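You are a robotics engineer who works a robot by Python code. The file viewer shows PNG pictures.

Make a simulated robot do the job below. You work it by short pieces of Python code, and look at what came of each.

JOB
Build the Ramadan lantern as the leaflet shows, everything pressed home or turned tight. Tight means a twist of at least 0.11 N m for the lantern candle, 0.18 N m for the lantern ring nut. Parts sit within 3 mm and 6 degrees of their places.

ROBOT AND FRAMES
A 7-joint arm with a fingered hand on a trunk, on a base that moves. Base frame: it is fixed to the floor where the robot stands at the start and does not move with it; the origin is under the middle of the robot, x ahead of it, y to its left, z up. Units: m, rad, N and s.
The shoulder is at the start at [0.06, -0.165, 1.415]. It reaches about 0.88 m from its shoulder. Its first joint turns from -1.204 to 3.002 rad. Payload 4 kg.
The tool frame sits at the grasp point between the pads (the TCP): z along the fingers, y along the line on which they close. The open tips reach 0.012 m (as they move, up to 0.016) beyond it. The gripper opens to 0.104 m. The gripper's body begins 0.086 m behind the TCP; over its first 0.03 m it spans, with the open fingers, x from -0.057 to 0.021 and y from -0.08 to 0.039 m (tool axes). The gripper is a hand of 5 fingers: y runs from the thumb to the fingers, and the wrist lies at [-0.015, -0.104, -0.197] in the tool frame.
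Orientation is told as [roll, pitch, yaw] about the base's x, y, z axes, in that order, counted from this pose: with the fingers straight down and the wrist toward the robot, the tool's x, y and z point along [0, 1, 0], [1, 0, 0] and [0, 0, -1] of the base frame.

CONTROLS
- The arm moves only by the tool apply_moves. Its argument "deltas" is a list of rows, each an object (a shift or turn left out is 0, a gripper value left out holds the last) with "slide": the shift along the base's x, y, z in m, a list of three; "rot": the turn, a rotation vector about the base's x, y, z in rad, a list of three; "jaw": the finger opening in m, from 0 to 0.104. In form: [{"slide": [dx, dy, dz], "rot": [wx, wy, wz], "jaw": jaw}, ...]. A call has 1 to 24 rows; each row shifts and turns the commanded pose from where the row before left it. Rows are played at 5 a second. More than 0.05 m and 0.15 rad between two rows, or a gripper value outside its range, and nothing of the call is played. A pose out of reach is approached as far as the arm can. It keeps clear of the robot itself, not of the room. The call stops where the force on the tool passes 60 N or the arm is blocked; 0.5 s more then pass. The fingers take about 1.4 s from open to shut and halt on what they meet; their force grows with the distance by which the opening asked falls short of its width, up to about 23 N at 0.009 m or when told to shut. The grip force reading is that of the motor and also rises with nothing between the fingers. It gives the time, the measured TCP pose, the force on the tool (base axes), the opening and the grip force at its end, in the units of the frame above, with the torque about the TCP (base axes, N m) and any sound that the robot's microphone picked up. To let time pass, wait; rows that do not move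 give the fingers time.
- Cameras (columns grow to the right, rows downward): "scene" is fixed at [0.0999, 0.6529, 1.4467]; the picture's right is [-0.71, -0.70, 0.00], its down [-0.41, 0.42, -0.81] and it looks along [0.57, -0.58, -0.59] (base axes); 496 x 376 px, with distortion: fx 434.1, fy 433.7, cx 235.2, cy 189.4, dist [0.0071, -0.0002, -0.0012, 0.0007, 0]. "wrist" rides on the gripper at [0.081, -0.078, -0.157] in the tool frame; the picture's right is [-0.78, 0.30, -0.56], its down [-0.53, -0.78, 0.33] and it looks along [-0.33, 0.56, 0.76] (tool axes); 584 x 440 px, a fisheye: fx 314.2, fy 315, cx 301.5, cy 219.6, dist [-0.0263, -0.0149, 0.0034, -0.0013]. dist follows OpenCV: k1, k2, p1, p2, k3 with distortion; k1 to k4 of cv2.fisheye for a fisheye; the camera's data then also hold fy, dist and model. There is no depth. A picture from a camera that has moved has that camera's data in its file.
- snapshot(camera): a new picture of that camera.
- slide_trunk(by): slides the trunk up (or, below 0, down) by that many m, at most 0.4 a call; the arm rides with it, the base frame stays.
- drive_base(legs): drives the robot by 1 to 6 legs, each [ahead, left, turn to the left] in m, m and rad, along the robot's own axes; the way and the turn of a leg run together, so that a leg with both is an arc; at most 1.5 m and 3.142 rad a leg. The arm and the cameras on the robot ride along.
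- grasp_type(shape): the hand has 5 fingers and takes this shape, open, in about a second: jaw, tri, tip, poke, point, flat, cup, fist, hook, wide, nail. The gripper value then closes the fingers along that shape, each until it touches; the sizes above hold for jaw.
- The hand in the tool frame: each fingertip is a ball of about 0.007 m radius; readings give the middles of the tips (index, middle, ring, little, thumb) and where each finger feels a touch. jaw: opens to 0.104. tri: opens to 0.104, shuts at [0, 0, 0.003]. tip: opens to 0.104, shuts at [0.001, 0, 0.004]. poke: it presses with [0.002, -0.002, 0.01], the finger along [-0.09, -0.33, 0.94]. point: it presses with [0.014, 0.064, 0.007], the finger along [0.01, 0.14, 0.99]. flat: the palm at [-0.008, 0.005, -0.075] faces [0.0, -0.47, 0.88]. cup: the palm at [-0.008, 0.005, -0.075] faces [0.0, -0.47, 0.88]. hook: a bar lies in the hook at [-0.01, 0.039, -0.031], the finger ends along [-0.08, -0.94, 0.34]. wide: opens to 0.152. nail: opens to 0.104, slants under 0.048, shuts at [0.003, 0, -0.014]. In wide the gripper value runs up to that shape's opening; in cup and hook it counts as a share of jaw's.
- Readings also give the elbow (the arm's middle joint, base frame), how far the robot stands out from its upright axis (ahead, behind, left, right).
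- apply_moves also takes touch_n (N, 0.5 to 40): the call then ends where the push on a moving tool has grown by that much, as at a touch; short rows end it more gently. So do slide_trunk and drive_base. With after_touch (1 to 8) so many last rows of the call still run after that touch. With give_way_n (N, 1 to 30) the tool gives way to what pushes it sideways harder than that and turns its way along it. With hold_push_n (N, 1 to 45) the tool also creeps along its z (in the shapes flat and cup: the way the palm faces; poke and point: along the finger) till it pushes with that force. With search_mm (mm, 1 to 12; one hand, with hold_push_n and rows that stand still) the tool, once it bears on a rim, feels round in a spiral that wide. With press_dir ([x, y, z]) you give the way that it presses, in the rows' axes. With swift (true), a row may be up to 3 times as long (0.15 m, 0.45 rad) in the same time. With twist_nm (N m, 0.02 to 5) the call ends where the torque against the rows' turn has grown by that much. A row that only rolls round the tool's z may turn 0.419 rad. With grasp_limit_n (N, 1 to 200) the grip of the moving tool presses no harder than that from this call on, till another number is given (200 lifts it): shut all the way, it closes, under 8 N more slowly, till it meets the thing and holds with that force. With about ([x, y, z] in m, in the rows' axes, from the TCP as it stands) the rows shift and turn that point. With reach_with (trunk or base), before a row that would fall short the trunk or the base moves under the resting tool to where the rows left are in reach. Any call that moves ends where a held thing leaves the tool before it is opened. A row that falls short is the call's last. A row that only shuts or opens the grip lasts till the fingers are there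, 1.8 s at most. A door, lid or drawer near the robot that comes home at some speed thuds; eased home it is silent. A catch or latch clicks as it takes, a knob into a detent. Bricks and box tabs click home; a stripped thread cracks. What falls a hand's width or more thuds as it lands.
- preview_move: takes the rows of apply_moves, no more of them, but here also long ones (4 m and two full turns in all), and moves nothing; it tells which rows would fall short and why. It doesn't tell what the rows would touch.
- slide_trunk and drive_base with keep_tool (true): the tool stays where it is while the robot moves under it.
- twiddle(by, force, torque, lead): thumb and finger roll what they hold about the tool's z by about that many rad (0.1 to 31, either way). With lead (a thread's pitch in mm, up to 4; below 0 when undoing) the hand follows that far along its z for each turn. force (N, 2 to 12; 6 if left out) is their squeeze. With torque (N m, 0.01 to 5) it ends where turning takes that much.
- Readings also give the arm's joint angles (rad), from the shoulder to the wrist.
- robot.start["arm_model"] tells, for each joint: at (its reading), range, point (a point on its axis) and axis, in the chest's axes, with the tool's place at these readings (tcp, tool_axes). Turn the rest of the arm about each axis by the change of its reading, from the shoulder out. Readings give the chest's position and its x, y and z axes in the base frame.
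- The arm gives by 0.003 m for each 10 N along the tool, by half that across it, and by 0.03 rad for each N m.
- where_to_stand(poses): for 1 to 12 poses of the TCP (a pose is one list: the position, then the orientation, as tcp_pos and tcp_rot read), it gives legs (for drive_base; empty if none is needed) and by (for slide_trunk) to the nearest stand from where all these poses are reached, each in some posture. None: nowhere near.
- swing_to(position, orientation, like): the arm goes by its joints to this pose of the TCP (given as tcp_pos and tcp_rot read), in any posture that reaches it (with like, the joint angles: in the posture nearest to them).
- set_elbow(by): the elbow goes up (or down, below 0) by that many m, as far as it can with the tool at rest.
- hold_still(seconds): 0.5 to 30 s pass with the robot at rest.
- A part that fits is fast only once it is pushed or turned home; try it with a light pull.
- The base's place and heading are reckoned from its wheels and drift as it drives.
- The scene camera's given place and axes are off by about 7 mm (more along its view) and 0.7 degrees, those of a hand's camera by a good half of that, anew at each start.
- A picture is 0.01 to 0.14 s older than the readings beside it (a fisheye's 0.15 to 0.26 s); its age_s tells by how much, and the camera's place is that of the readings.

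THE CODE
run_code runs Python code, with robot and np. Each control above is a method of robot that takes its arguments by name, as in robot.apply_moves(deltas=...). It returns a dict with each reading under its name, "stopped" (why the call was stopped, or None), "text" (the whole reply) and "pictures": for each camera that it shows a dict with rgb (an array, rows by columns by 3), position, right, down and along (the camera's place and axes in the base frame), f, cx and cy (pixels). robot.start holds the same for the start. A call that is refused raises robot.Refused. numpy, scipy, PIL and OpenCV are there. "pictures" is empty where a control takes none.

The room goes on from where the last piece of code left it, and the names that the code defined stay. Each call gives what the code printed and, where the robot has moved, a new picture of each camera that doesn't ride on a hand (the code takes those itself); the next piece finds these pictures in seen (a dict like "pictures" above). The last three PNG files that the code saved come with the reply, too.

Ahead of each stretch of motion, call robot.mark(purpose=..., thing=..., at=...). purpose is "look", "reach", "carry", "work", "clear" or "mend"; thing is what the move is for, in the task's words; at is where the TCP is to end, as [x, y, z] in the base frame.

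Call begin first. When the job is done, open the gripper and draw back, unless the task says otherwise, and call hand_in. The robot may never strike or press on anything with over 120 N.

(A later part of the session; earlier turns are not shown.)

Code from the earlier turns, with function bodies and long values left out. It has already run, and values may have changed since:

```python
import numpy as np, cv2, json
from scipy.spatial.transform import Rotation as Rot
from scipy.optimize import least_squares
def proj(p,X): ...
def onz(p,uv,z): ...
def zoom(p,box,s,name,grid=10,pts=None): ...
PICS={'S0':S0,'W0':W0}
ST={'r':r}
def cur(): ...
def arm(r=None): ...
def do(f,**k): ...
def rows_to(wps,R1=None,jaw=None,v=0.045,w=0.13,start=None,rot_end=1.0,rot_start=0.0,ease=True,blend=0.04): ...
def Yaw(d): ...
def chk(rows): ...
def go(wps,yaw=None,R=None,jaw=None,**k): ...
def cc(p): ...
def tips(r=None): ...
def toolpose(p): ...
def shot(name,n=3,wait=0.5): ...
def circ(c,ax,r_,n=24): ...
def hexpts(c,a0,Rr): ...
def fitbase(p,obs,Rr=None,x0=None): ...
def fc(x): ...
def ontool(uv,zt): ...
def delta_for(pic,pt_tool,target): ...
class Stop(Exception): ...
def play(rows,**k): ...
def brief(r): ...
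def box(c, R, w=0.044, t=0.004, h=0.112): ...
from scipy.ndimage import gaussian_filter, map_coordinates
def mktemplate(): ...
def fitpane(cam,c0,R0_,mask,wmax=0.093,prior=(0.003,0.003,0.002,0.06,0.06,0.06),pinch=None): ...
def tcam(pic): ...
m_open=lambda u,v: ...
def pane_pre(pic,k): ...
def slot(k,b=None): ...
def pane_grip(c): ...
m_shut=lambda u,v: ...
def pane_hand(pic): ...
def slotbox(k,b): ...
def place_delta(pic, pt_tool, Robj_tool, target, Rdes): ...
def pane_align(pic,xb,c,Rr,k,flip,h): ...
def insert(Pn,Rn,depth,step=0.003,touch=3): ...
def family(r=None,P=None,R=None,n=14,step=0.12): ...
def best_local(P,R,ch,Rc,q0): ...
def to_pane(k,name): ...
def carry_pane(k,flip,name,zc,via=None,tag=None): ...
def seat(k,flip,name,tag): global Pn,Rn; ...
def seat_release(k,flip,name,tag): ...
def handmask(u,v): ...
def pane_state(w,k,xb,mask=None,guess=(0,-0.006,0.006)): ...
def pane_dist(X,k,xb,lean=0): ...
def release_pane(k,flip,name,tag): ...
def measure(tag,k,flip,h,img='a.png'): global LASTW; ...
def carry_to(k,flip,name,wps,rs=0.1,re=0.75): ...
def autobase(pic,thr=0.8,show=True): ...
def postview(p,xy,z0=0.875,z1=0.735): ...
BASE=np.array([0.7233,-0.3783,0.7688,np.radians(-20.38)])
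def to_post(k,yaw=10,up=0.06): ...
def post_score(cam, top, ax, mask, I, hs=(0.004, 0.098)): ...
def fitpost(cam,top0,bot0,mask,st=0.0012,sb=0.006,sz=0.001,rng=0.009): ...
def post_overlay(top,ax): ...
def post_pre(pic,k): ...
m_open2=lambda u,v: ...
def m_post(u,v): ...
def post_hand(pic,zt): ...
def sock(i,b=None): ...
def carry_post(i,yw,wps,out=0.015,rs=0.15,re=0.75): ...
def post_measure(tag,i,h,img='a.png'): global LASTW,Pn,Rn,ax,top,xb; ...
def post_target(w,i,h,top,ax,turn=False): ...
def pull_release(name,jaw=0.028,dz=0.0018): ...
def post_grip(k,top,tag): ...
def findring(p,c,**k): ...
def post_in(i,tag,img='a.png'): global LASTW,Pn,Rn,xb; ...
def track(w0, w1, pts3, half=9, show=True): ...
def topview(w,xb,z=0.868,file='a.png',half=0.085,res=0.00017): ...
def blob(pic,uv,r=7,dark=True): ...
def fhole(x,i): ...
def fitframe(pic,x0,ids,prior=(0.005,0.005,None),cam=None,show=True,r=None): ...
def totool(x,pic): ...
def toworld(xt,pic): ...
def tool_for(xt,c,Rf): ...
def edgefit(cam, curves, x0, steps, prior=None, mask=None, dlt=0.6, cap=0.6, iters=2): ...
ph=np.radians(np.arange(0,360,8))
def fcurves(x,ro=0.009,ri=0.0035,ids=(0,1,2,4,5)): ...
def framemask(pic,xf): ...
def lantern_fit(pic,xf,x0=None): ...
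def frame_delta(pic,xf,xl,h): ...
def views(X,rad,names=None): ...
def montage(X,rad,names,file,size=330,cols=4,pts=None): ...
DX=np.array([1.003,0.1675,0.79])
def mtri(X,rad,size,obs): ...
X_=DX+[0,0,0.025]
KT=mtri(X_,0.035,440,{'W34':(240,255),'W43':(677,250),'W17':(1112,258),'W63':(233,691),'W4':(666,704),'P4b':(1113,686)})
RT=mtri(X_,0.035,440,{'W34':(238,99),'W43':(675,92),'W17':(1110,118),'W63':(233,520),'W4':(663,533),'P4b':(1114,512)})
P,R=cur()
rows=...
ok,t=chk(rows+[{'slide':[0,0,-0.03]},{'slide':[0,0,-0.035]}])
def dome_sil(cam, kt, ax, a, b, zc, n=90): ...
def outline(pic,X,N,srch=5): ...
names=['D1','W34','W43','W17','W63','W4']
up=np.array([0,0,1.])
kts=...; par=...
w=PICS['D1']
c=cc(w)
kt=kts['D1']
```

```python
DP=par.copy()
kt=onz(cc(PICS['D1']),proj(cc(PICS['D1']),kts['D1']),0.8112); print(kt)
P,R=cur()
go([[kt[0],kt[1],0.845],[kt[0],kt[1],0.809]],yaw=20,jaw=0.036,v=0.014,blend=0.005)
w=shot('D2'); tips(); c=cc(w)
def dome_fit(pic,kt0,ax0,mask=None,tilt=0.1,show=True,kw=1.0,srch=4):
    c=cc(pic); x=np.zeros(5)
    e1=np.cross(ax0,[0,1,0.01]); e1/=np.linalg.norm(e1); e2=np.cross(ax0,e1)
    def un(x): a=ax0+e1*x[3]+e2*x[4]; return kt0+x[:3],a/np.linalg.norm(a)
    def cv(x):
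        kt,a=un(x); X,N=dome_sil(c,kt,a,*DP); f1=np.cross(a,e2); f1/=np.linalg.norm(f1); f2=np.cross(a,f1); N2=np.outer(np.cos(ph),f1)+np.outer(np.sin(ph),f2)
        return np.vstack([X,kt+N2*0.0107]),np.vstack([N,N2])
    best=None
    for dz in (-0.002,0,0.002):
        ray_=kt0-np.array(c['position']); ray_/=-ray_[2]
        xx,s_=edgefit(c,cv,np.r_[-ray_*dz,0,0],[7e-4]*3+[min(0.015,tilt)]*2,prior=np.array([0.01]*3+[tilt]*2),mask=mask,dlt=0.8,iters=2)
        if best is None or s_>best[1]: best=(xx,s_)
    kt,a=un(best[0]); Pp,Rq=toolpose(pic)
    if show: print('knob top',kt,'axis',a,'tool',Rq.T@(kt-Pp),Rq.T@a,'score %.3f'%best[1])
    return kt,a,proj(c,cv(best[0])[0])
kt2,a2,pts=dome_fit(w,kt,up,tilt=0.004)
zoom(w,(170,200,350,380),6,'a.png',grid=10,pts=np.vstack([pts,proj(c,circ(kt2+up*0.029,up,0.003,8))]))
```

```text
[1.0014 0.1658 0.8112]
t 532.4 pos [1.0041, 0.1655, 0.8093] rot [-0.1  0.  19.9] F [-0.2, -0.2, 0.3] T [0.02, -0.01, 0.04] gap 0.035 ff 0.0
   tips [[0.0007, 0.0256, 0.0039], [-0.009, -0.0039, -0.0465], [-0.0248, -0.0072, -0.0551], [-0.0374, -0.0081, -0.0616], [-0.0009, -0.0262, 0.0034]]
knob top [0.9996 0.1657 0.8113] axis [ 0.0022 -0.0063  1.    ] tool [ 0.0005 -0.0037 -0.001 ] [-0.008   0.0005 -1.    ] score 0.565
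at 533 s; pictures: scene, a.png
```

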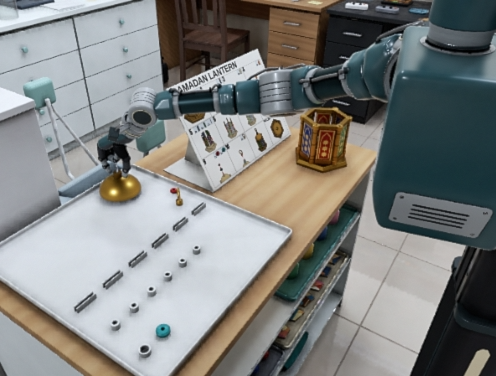

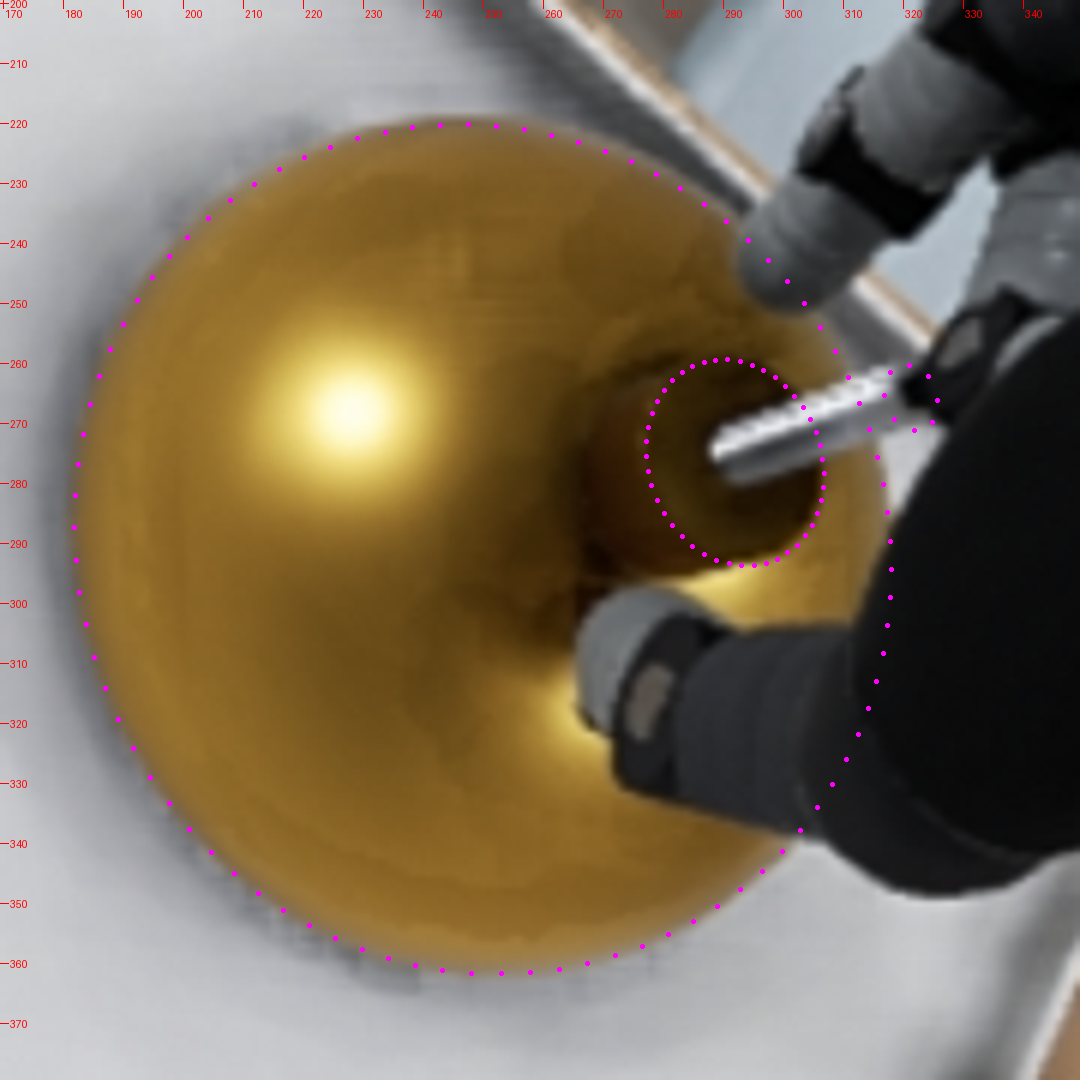

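```python
P,R=cur(); d=R@np.array([0.0002,-0.0031,0.0018])
r=do(robot.apply_moves,deltas=[{'slide':d.tolist(),'jaw':0.029},{'jaw':0.0},{},{}],grasp_limit_n=14); tips()
w=shot('D3'); c=cc(w)
m_dome=lambda u,v:((u>268)&(v>283)&(v<350))|(u>305)|((u>283)&(v<262))
kt3,a3,pts=dome_fit(w,kt2,up,tilt=0.01,mask=m_dome)
zoom(w,(170,200,350,380),6,'a.png',grid=10,pts=np.vstack([pts,proj(c,circ(kt3+up*0.029,up,0.003,8))]))
```

```text
t 535.0 pos [1.0008, 0.1652, 0.8073] rot [-0.1 -0.1 19.9] F [-1.6, 0.8, -0.2] T [-0.02, 0.01, 0.02] gap 0.0171 ff 13.9
   > mean force: [-0.01, 0.09, 0.14]
   > touch: [[-0.0001, 0.0097, 0.004], -, -, -, [0.0012, -0.0129, 0.0034]]
   tips [[0.0007, 0.0144, 0.004], [-0.0088, -0.0025, -0.0556], [-0.0252, -0.0074, -0.0629], [-0.0364, -0.0071, -0.0681], [-0.0001, -0.0167, 0.0033]]
knob top [0.9982 0.165  0.8116] axis [ 0.0039 -0.0042  1.    ] tool [ 0.001  -0.002  -0.0042] [-0.007   0.0029 -1.    ] score 0.343
at 536 s; pictures: scene, a.png
```

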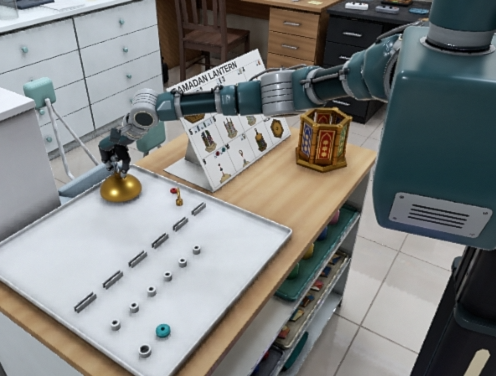

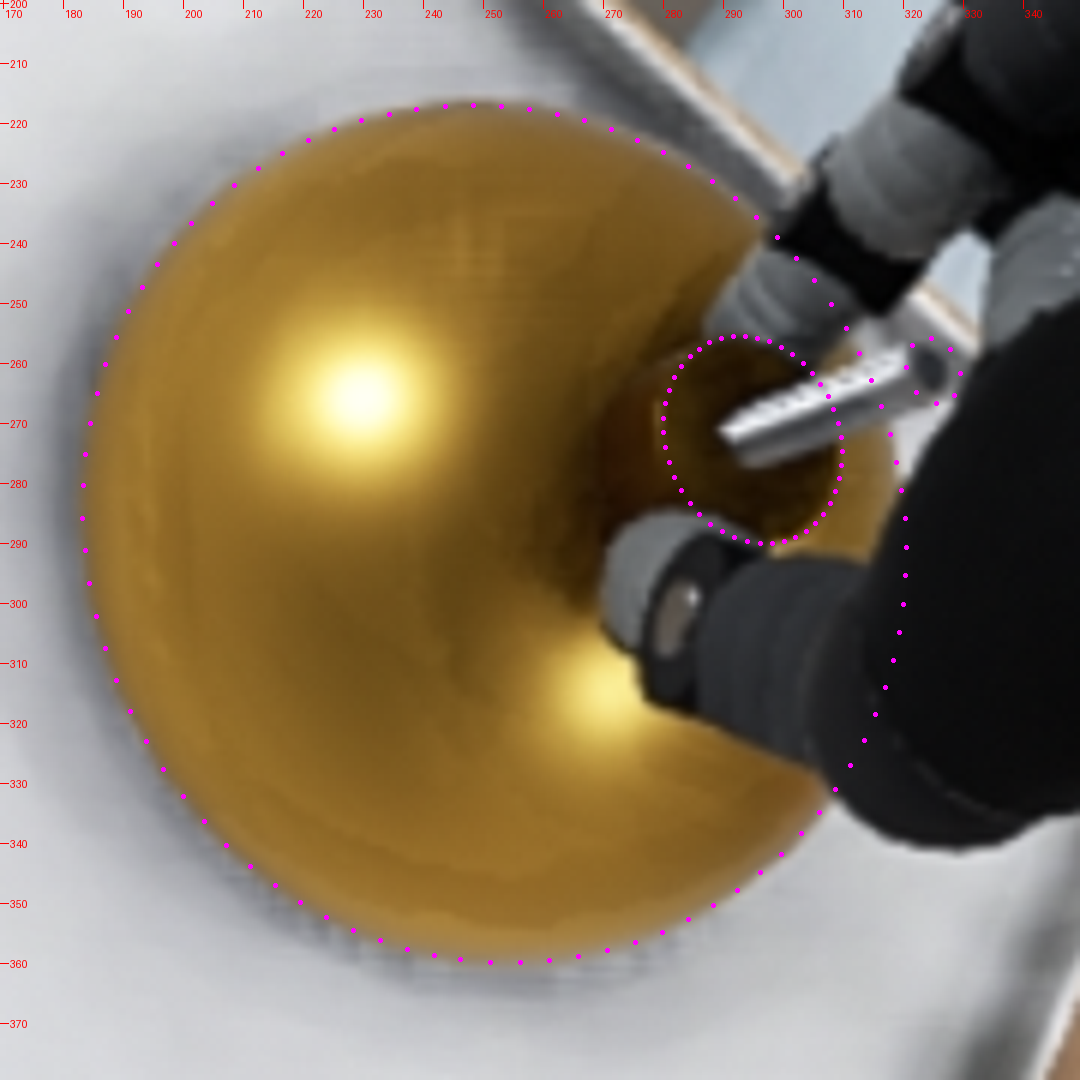

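```python
robot.mark(purpose='carry',thing='dome',at=[BASE[0],BASE[1],0.935])
Pp,Rq=toolpose(PICS['D3']); kt_t=np.array([0.001,-0.0018,-0.004])
P,R=cur(); Re=Yaw(-20); Pe=np.r_[BASE[:2],0.881+0.0575+0.008+0.012]-Re@kt_t
rows=rows_to([P+[0,0,0.035],[0.84,0.12,0.92],[0.765,-0.06,0.965],Pe+[0.005,0.03,0.015],Pe],Re,None,rot_start=0.1,rot_end=0.85,blend=0.03,v=0.035)
ok,t=chk(rows+[{'slide':[0,0,-0.022]}]); print(ok,t[:200],len(rows)); assert ok
play(rows); arm()
w=shot('D4'); tips(); print(ST['r']['mean force']); c=cc(w); Pp,Rq=toolpose(w)
kt4,a4,pts=dome_fit(w,Pp+Rq@kt_t,up,tilt=0.1,mask=m_dome)
zoom(w,(150,180,380,410),5,'a.png',grid=10,pts=np.vstack([pts,proj(c,circ(kt4+a4*0.029,up,0.003,8)),proj(c,hexpts(np.r_[BASE[:2],0.881],BASE[3],0.066))]))
```

```text
True every row is in reach
fingertips at the last pose, as now bent (base frame): [[0.737, -0.384, 0.929], [0.718, -0.386, 0.991], [0.71, -0.401, 0.998], [0.707, -0.413, 1.003], [0.708, -0.374, 0.93]] 23
t 541.2 pos [0.7239, -0.3792, 0.9552] rot [  0.3   0.  -19.9] F [-1.1, 0.2, -1.3] T [0.03, 0.0, -0.02] gap 0.0169 ff 14.1
   > touch: [[-0.0005, 0.0104, 0.0032], -, -, -, [0.0017, -0.0116, 0.003]]
   q [0.616, 2.19, -1.377, 1.918, 1.1, -0.332, 1.143] elb [0.3713, -0.3502, 1.3628] chest [0.2286, 0.0744, 1.2133]
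   tips [[0.0007, 0.0144, 0.004], [-0.0079, -0.0021, -0.0583], [-0.0254, -0.0049, -0.0655], [-0.0369, -0.0051, -0.0702], [0.0021, -0.0167, 0.003]]
[0.03, -0.15, -1.16]
knob top [ 0.7207 -0.3759  0.9595] axis [-0.0013 -0.0177  0.9998] tool [ 0.0025 -0.0028 -0.005 ] [-0.0109  0.0055 -0.9999] score 0.378
at 542 s; pictures: scene, a.png
```

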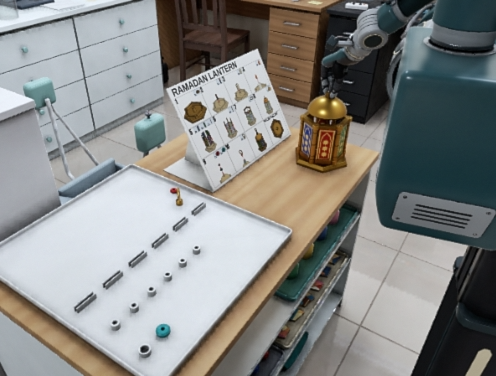

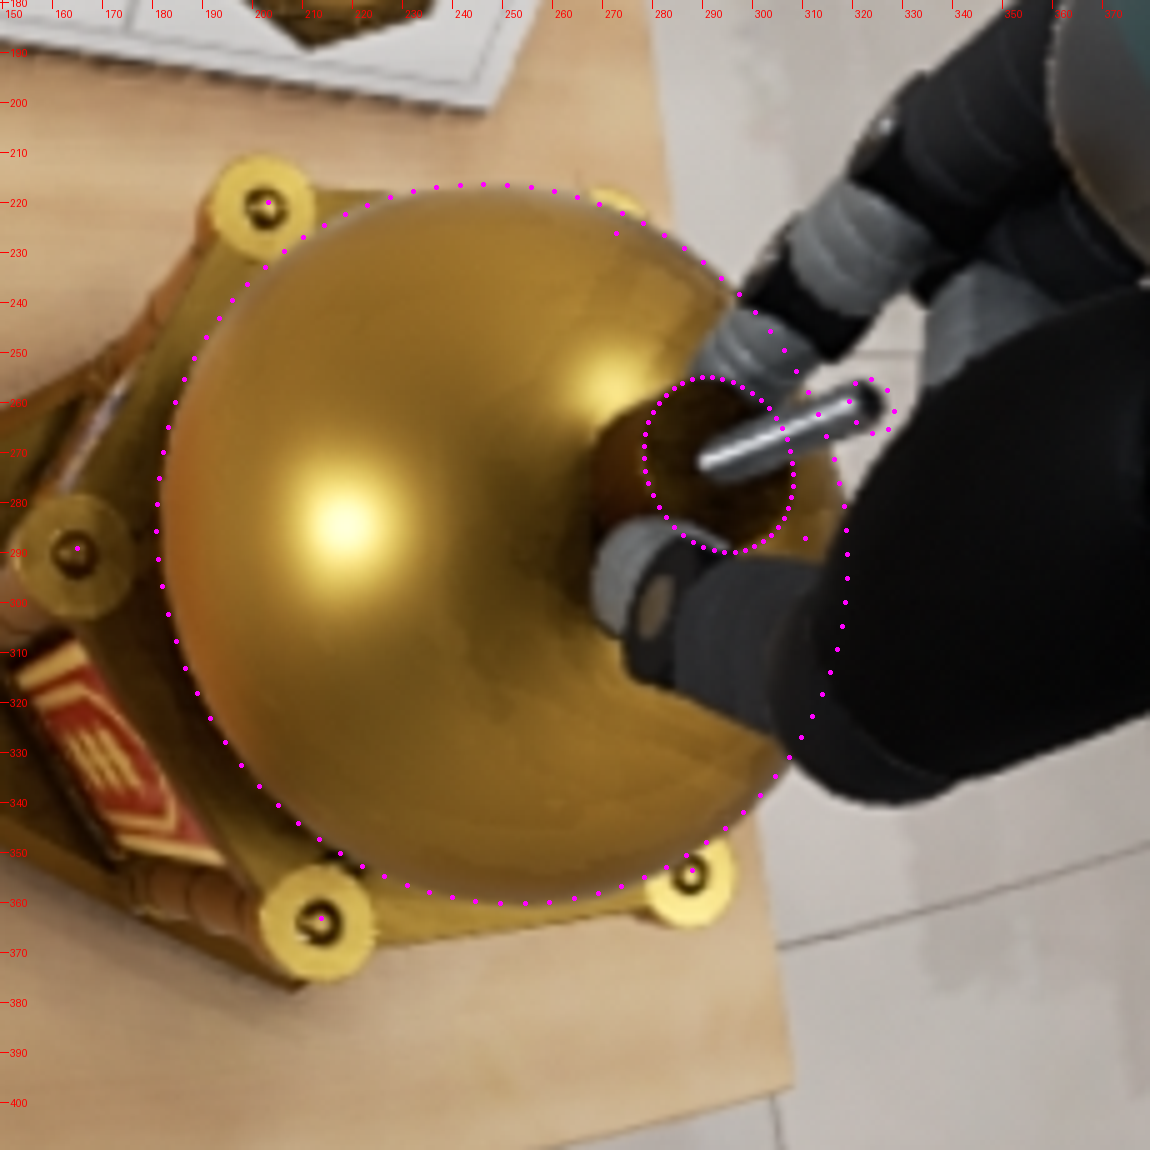

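```python
DP=np.array([0.055,0.0425,0.058])
def frame_on(pic,ids=(0,1,4,5),x0=None,mask=None):
    x0=np.r_[BASE[:2],0.881,0,0,BASE[3]] if x0 is None else x0
    x,s_=edgefit(cc(pic),lambda x:fcurves(x,0.0095,0.0035,ids),x0,[6e-4]*3+[0.002,0.002,0.007],prior=np.array([0.01,0.01,0.003,0.003,0.003,0.03]),iters=3,mask=mask)
    print('frame',x[:3],np.degrees(x[3:]).round(2),'%.3f'%s_); return x
print([ (i,proj(c,fhole(np.r_[BASE[:2],0.881,0,0,BASE[3]],i)).round()) for i in range(6)])
w=PICS['D4']; Pp,Rq=toolpose(w)
XF=frame_on(w,ids=(1,0,5,4))
kt3,a3,_=dome_fit(PICS['D3'],kt3,up,tilt=0.01,mask=m_dome)
kt4,a4,pts=dome_fit(w,kt4,a4,tilt=0.1,mask=m_dome)
eq=kt4-a4*DP[2]; print('equator centre - frame centre',eq-XF[:3],'plug',kt4-a4*(DP[2]+0.008)-XF[:3])
zoom(w,(150,180,380,410),5,'a.png',grid=10,pts=np.vstack([pts,proj(c,circ(kt4+a4*0.029,up,0.003,8)),proj(c,fcurves(XF,0.0095,0.0035,(0,1,4,5))[0][::3])]))
```

```text
[(0, array([165., 289.])), (1, array([203., 220.])), (2, array([273., 226.])), (3, array([311., 287.])), (4, array([288., 354.])), (5, array([214., 363.]))]
frame [ 0.7225 -0.3778  0.8813] [ -0.    -0.01 -20.29] 0.643
knob top [0.9987 0.1652 0.8117] axis [-0.0001  0.0024  1.    ] tool [ 0.001  -0.0015 -0.0042] [ 0.0005  0.0013 -1.    ] score 0.344
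knob top [ 0.7217 -0.3769  0.9582] axis [ 0.0075 -0.0243  0.9997] tool [ 0.0018 -0.0016 -0.0036] [-0.0142  0.0161 -0.9998] score 0.396
equator centre - frame centre [-0.0013  0.0023  0.0189] plug [-0.0013  0.0025  0.0109]
at 542 s; pictures: a.png
```

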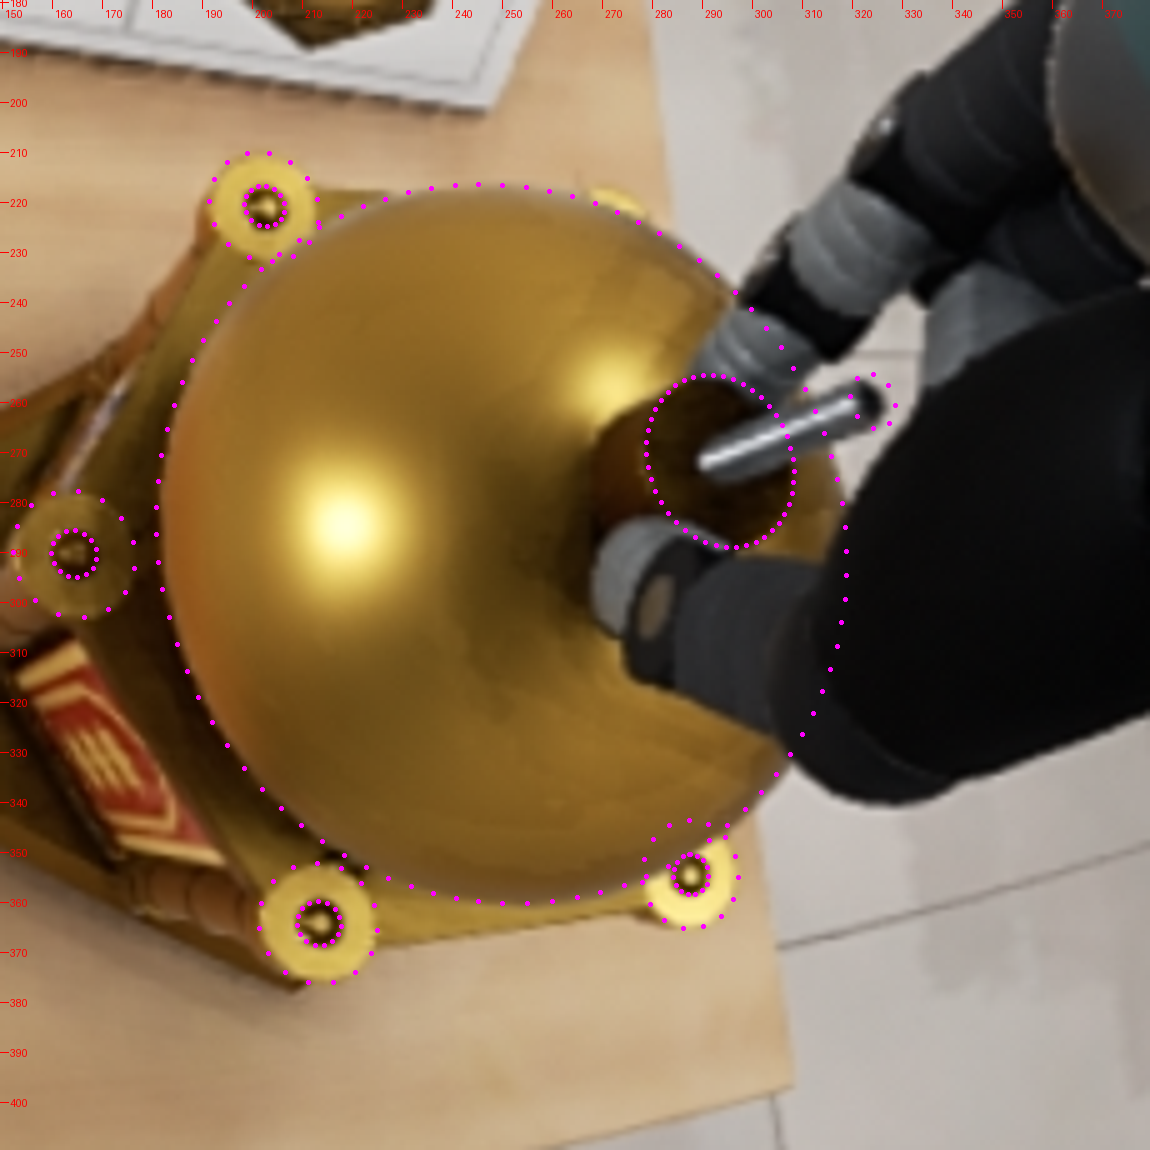

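```python
def dome_delta(pic,kt,a,XF,h,gain=1.0):
    Pp,Rq=toolpose(pic); rv=np.cross(a,up)*gain; Rr=Rot.from_rotvec(rv).as_matrix()
    eq=kt-a*DP[2]; d=(XF[:3]+[0,0,0.008+h])-(Pp+Rr@(eq-Pp)); print('move',d,'turn',np.degrees(rv).round(2)); return d,rv
d,rv=dome_delta(PICS['D4'],kt4,a4,XF,0.003,0.75)
r=do(robot.apply_moves,deltas=[{'slide':(d/2).tolist(),'rot':(rv/2).tolist()}]*2)
P4_,R4_=toolpose(PICS['D4']); ktt=R4_.T@(kt4-P4_); at=R4_.T@a4
w=shot('D5'); Pp,Rq=toolpose(w); c=cc(w)
XF=frame_on(w,ids=(1,0,5,4))
kt5,a5_,pts=dome_fit(w,Pp+Rq@ktt,Rq@at,tilt=0.03,mask=m_dome)
print('equator centre - frame centre',kt5-a5_*DP[2]-XF[:3])
d,rv=dome_delta(w,kt5,a5_,XF,0.0,0.6)
zoom(w,(150,180,380,410),5,'a.png',grid=10,pts=np.vstack([pts,proj(c,fcurves(XF,0.0095,0.0035,(0,1,4,5))[0][::3])]))
```

```text
move [ 0.001  -0.0013 -0.0078] turn [-1.05 -0.32  0.  ]
t 542.4 pos [0.7257, -0.3797, 0.9479] rot [ -0.7  -0.7 -19.8] F [-0.2, 0.1, -1.8] T [-0.02, -0.03, 0.01] gap 0.0169 ff 14.4
   > touch: [[0.0002, 0.0098, 0.0044], -, -, -, [0.0025, -0.0114, 0.0028]]
frame [ 0.7224 -0.3773  0.8803] [  0.03  -0.03 -20.06] 0.665
knob top [ 0.7247 -0.3764  0.9518] axis [0.0158 0.0083 0.9998] tool [ 0.0028 -0.0012 -0.0046] [-0.0003  0.0254 -0.9997] score 0.402
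equator centre - frame centre [0.0013 0.0004 0.0134]
move [-0.0018 -0.0007 -0.0055] turn [ 0.29 -0.54  0.  ]
at 543 s; pictures: scene, a.png
```

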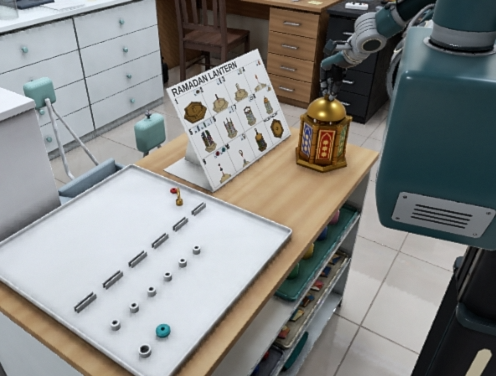

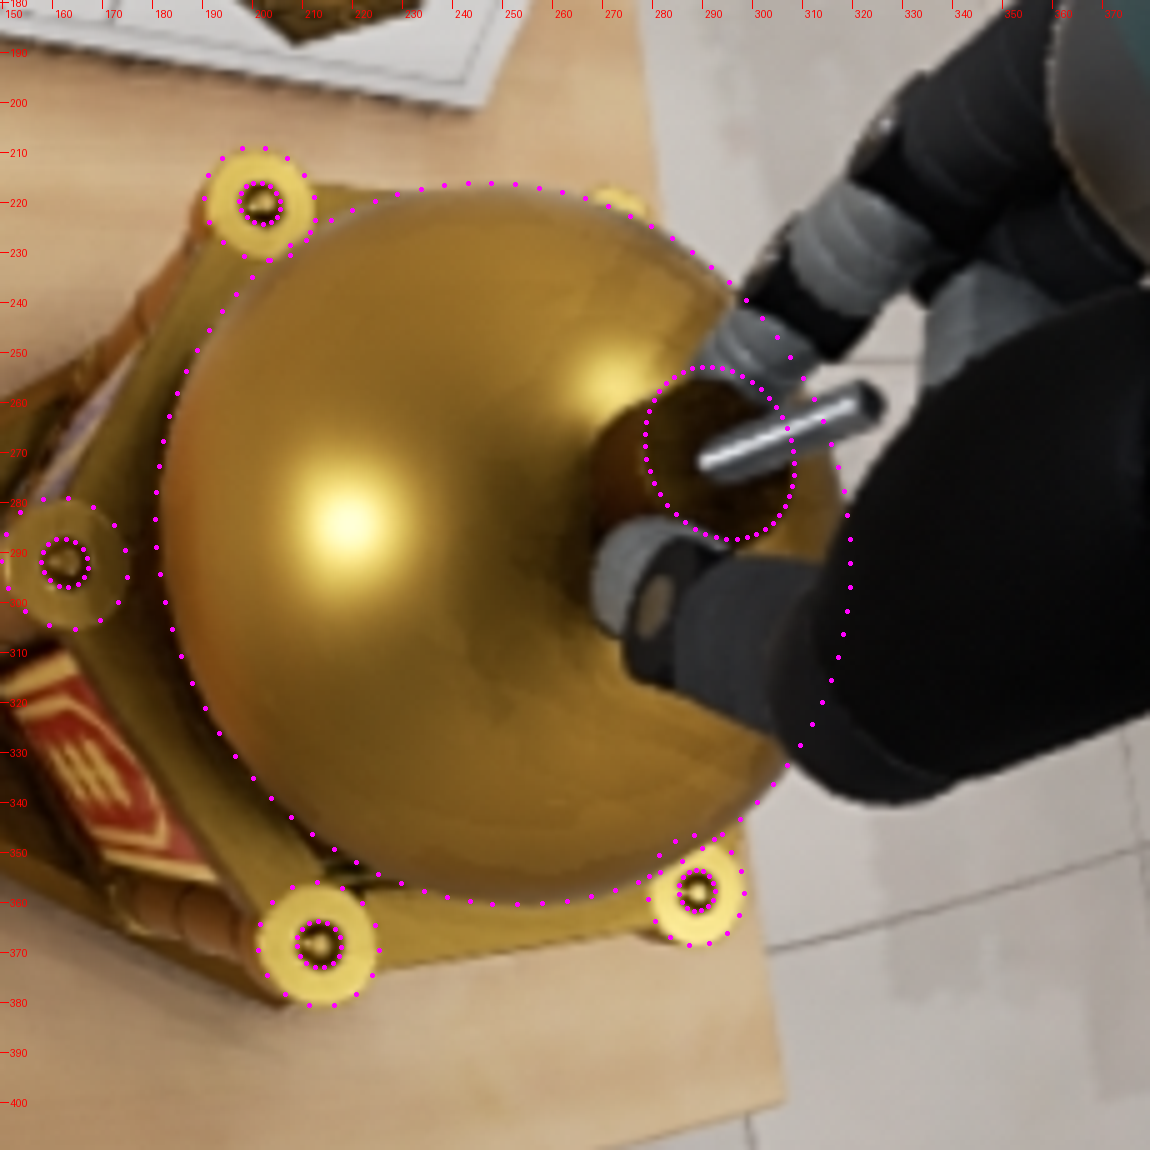

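```python
kt5,a5_=Pp+Rq@ktt,Rq@at; print(kt5-a5_*DP[2]-XF[:3],a5_)
d,rv=dome_delta(w,kt5,a5_,XF,0.0,0.5)
robot.mark(purpose='work',thing='dome',at=(cur()[0]+d+[0,0,-0.008]).tolist())
z0=cur()[0][2]+d[2]
rows=[{'slide':[d[0]*0.8,d[1]*0.8,-0.001],'rot':rv.tolist()}]+[{'slide':[0,0,-0.002]}]*10
r=do(robot.apply_moves,deltas=rows,touch_n=7); print('depth',z0-r['tcp_pos'][2])
w=shot('D6'); Pp,Rq=toolpose(w); c=cc(w); print(ST['r']['mean force'])
XF=frame_on(w,ids=(1,0,5,4))
kt6,a6,pts=dome_fit(w,Pp+Rq@ktt,Rq@at,tilt=0.03,mask=m_dome)
print('equator centre - frame centre',kt6-a6*DP[2]-XF[:3], Pp+Rq@(ktt-at*DP[2])-XF[:3])
zoom(w,(140,180,380,410),5,'a.png',grid=10)
```

```text
[0.0015 0.0002 0.0124] [ 0.0023 -0.0015  1.    ]
move [-0.0015 -0.0002 -0.0044] turn [-0.04 -0.07  0.  ]
t 545.2 pos [0.7239, -0.3793, 0.9363] rot [ -0.7  -0.8 -19.9] F [-1.1, 2.3, 1.2] T [0.0, 0.0, 0.01] gap 0.0177 ff 15.0
   > touch: [[-0.0006, 0.0086, 0.0042], -, -, -, [0.0009, -0.0118, 0.0022]]
   > heard: snap
   > stopped in row 9: the force on the tool changed by as much as was asked; the commanded pose now lies on the row's line, as far along as the tool got
depth 0.0074070911570776055
[-0.84, 2.45, 0.77]
frame [ 0.7229 -0.3782  0.8801] [ -0.01   0.01 -20.17] 0.678
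knob top [ 0.7228 -0.3756  0.9415] axis [0.0128 0.0043 0.9999] tool [ 0.0034 -0.0024 -0.0061] [-0.0055  0.0228 -0.9997] score 0.363
equator centre - frame centre [-0.0008  0.0024  0.0035] [-0.     0.001  0.001]
at 546 s; pictures: scene, a.png
```

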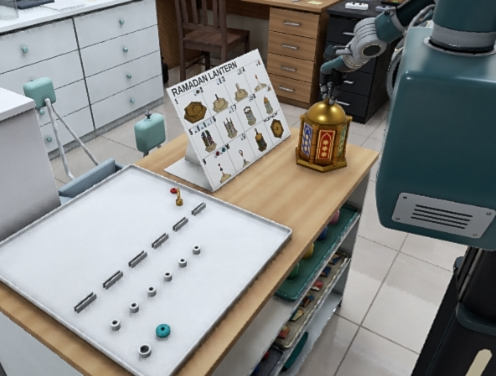

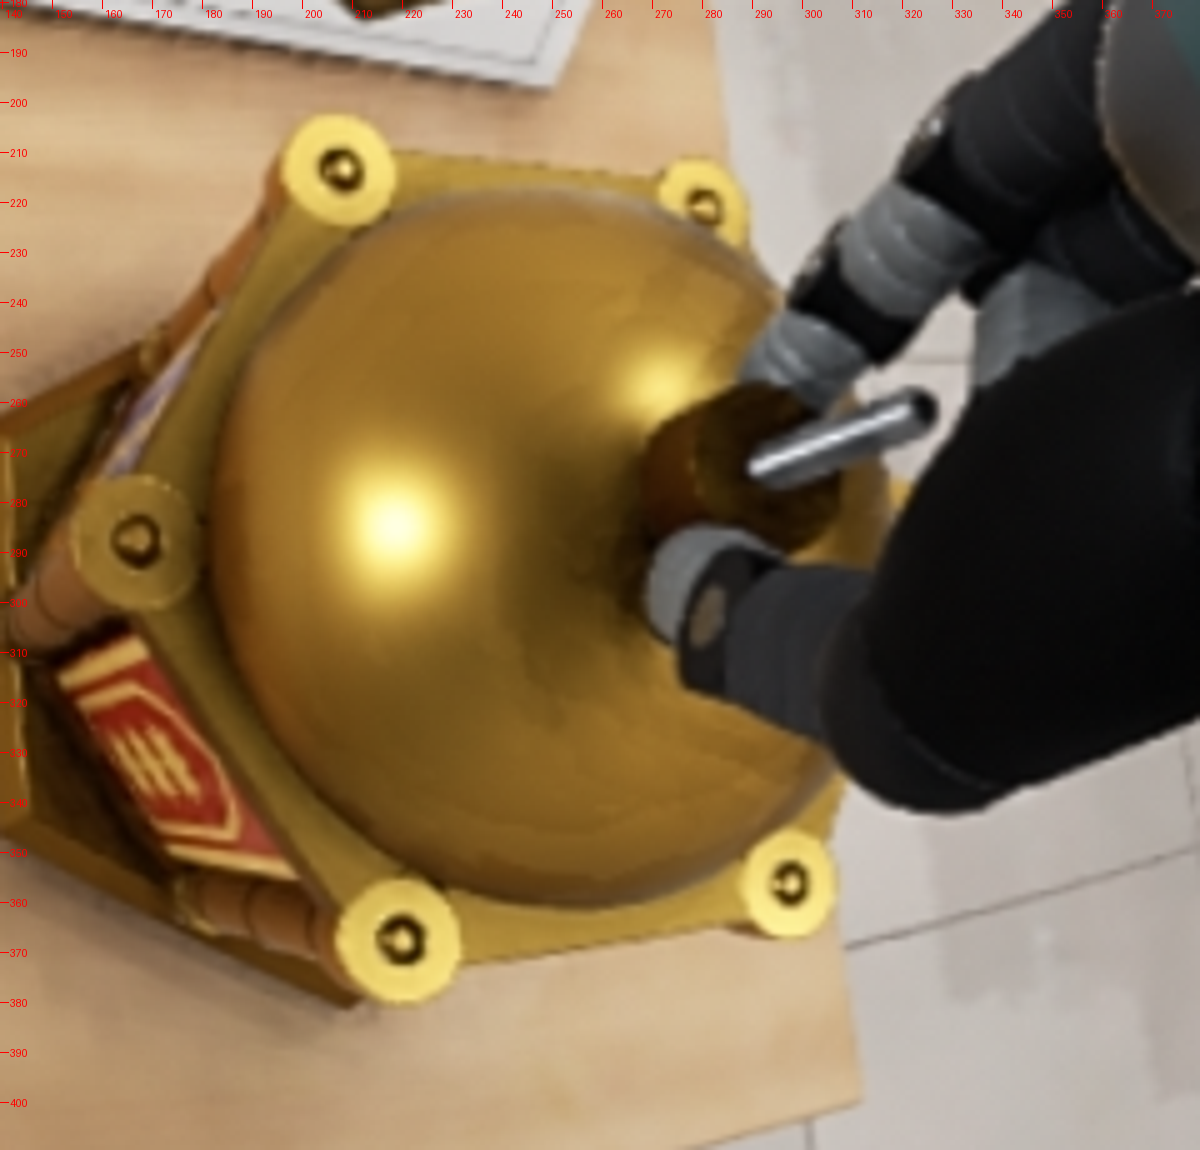

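```python
r=do(robot.apply_moves,deltas=[{'slide':[0,0,-0.0012]},{'slide':[0,0,-0.0012]},{},{},{}])
r=do(robot.apply_moves,deltas=[{'slide':[0,0,0.0022]},{'slide':[0,0,0.0022]},{},{},{}])
if r['mean force'][2]>-2.3:
    r=do(robot.apply_moves,deltas=[{'slide':[0,0,0.0009]},{},{},{}])
assert r['mean force'][2]<-2.3
robot.mark(purpose='clear',thing='dome',at=(cur()[0]+[0,0,0.06]).tolist())
r=do(robot.apply_moves,deltas=[{'slide':[0,0,-0.0015]},{'jaw':0.038},{},{}],grasp_limit_n=200)
w=shot('D7'); Pp,Rq=toolpose(w); c=cc(w)
XF=frame_on(w,ids=(1,0,5,4))
kt7=np.r_[XF[:2],XF[2]+0.058]
zoom(w,(220,220,360,330),8,'a.png',grid=10,pts=np.vstack([proj(c,circ(kt7,up,0.0107,24)),proj(c,circ(kt7+up*0.029,up,0.003,10))]))
```

```text
t 546.8 pos [0.7238, -0.3793, 0.9359] rot [ -0.7  -1.  -19.9] F [-0.6, 2.0, 4.5] T [0.04, 0.01, -0.02] gap 0.0177 ff 14.0
   > mean force: [-0.03, 2.22, 4.93]
   > touch: [[0.0003, 0.0091, 0.004], -, -, -, [0.0007, -0.0122, 0.0016]]
t 547.9 pos [0.724, -0.3795, 0.9367] rot [ -0.7  -0.6 -20. ] F [-1.6, 3.0, -3.0] T [-0.01, 0.01, 0.01] gap 0.0177 ff 14.3
   > mean force: [-1.35, 3.45, -3.34]
   > touch: [[0.0002, 0.0093, 0.0041], -, -, -, [0.001, -0.0117, 0.0019]]
t 550.0 pos [0.7241, -0.3805, 0.9368] rot [ -0.8  -0.7 -20. ] F [0.1, -1.0, 0.1] T [0.03, 0.02, -0.01] gap 0.0375 ff 0.1
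   > mean force: [-0.15, 0.0, 0.07]
frame [ 0.7233 -0.3786  0.881 ] [  0.01  -0.04 -20.13] 0.683
at 551 s; pictures: scene, a.png
```

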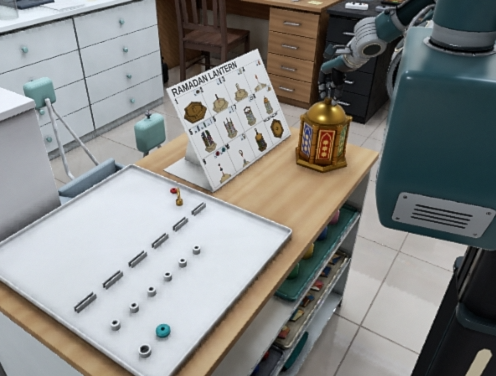

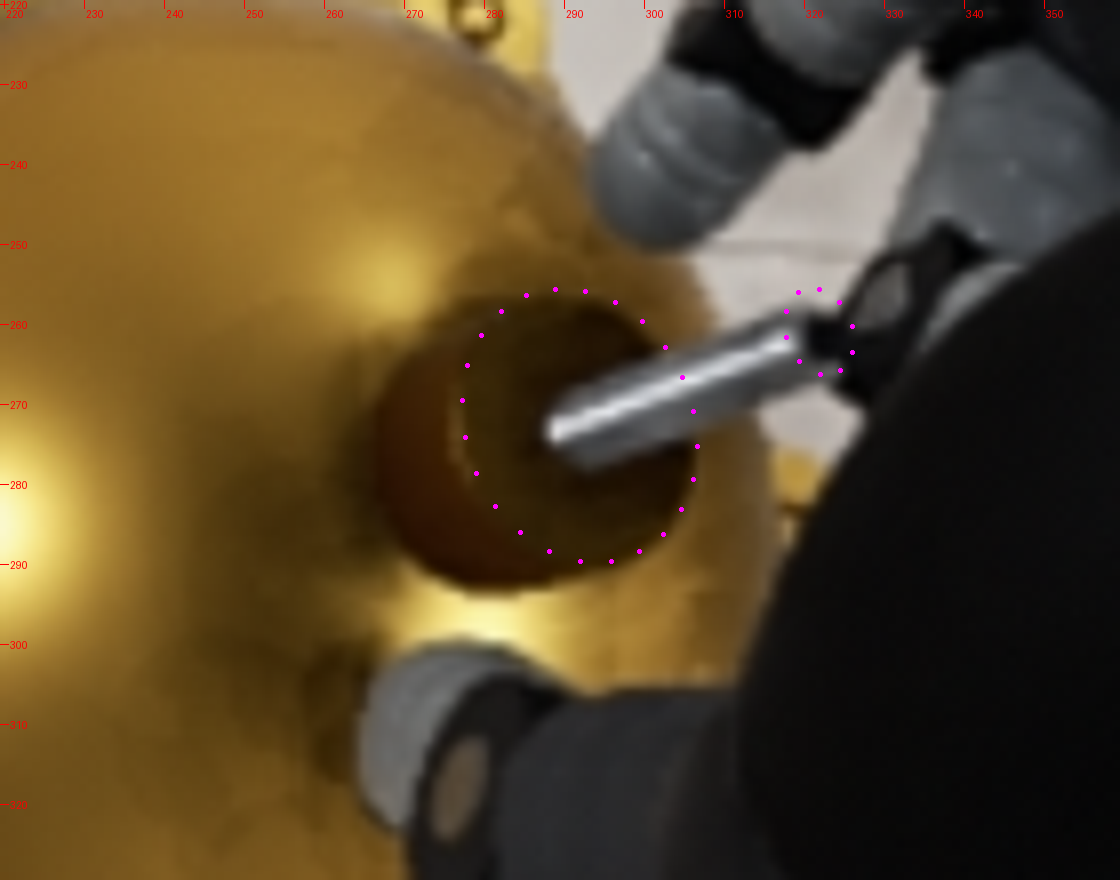

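```python
TB=np.array([0.5563,0.3695,0.750]); RB=np.array([0.8978,0.0649,0.749])
vs=[v for v in views(TB,0.02) if v[3][1]>v[3][0]*1.4]; print([(float(v[0]),v[1]) for v in vs])
montage(TB,0.02,[v[1] for v in vs][:8],'a.png',size=330,cols=4)
vs2=[v for v in views(RB,0.02) if v[3][0]>v[3][1]*1.6]; print([(float(v[0]),v[1]) for v in vs2])
montage(RB,0.02,[v[1] for v in vs2][:8],'b.png',size=330,cols=4)
```

```text
[(0.247, 'W31'), (0.248, 'W30'), (0.263, 'P3b'), (0.265, 'P4b'), (0.273, 'P2b'), (0.275, 'W70'), (0.279, 'W29'), (0.28, 'W6'), (0.288, 'P1b'), (0.294, 'P3a'), (0.296, 'P4a'), (0.298, 'W53'), (0.299, 'P2a'), (0.304, 'W69'), (0.318, 'P1a'), (0.362, 'W5'), (0.566, 'W0')]
[(0.354, 'W34'), (0.398, 'W17'), (0.459, 'W4'), (0.471, 'W3'), (0.553, 'F7'), (0.557, 'F6'), (0.64, 'W2')]
at 551 s; pictures: a.png, b.png
```

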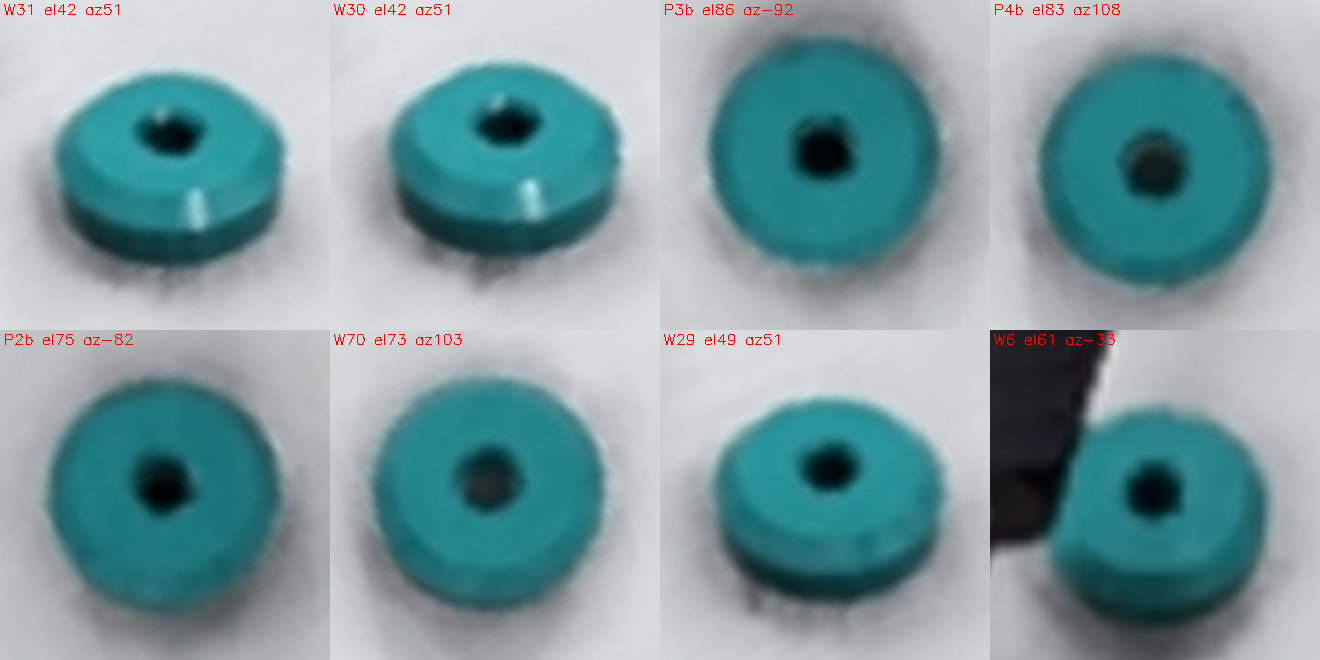

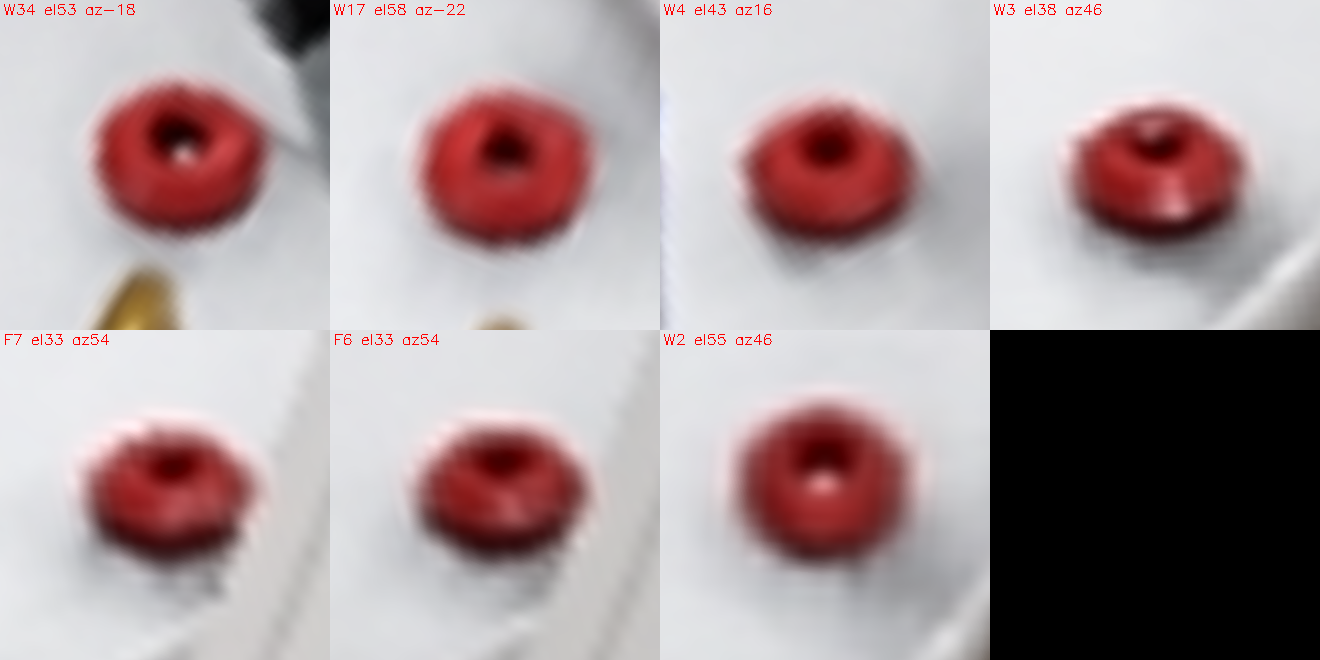

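```python
TB=mtri(TB,0.02,330,{'W31':(171,133),'W30':(508,125),'P3b':(824,150),'P4b':(1156,164),'P2b':(163,485),'W70':(490,480),'W29':(830,467),'W6':(1153,490)})
RB=mtri(RB,0.02,330,{'W34':(179,138),'W17':(507,149),'W4':(827,145),'W3':(1157,139),'F7':(172,463),'F6':(503,458),'W2':(824,458)})
robot.mark(purpose='reach',thing='teal bead',at=[TB[0],TB[1],0.755])
P,R=cur()
rows=rows_to([P+[0,0,0.062],[0.765,-0.06,0.97],[0.66,0.25,0.87],[TB[0],TB[1],0.825],[TB[0],TB[1],0.782]],Yaw(20),0.042,rot_start=0.1,rot_end=0.85,blend=0.03)
ok,t=chk(rows+[{'slide':[0,0,-0.028]}]); print(ok,t[:200],len(rows)); assert ok
play(rows); arm()
w=shot('T1'); tips()
zoom(w,(220,220,360,330),8,'a.png',grid=10,pts=np.vstack([proj(cc(w),circ(TB,up,0.004,12)),proj(cc(w),circ(TB-up*0.006,up,0.014,30))]))
```

```text
[0.5565 0.3692 0.7551] res mm [0.4, 1.7, 1.2, 0.2, 0.4, 0.9, 0.3, 2.2]
[0.8974 0.0641 0.7543] res mm [0.8, 1.0, 1.1, 0.5, 0.7, 0.9, 2.1]
True every row is in reach
fingertips at the last pose, as now bent (base frame): [[0.58, 0.378, 0.75], [0.555, 0.36, 0.801], [0.558, 0.343, 0.81], [0.561, 0.332, 0.816], [0.531, 0.36, 0.751]] 22
t 555.4 pos [0.5552, 0.3709, 0.7803] rot [ 0.3  0.  20.4] F [-0.5, 0.1, 0.4] T [0.02, -0.02, -0.04] gap 0.0405 ff 0.0
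   q [0.642, 0.136, -1.384, 1.766, 0.014, -1.669, 1.443] elb [0.5476, 0.0131, 0.9439] chest [0.2286, 0.0788, 1.2127]
   tips [[0.0, 0.0285, 0.0036], [-0.0077, -0.0043, -0.0473], [-0.0246, -0.007, -0.0548], [-0.0367, -0.0079, -0.062], [0.0003, -0.028, 0.0024]]
at 556 s; pictures: scene, a.png
```

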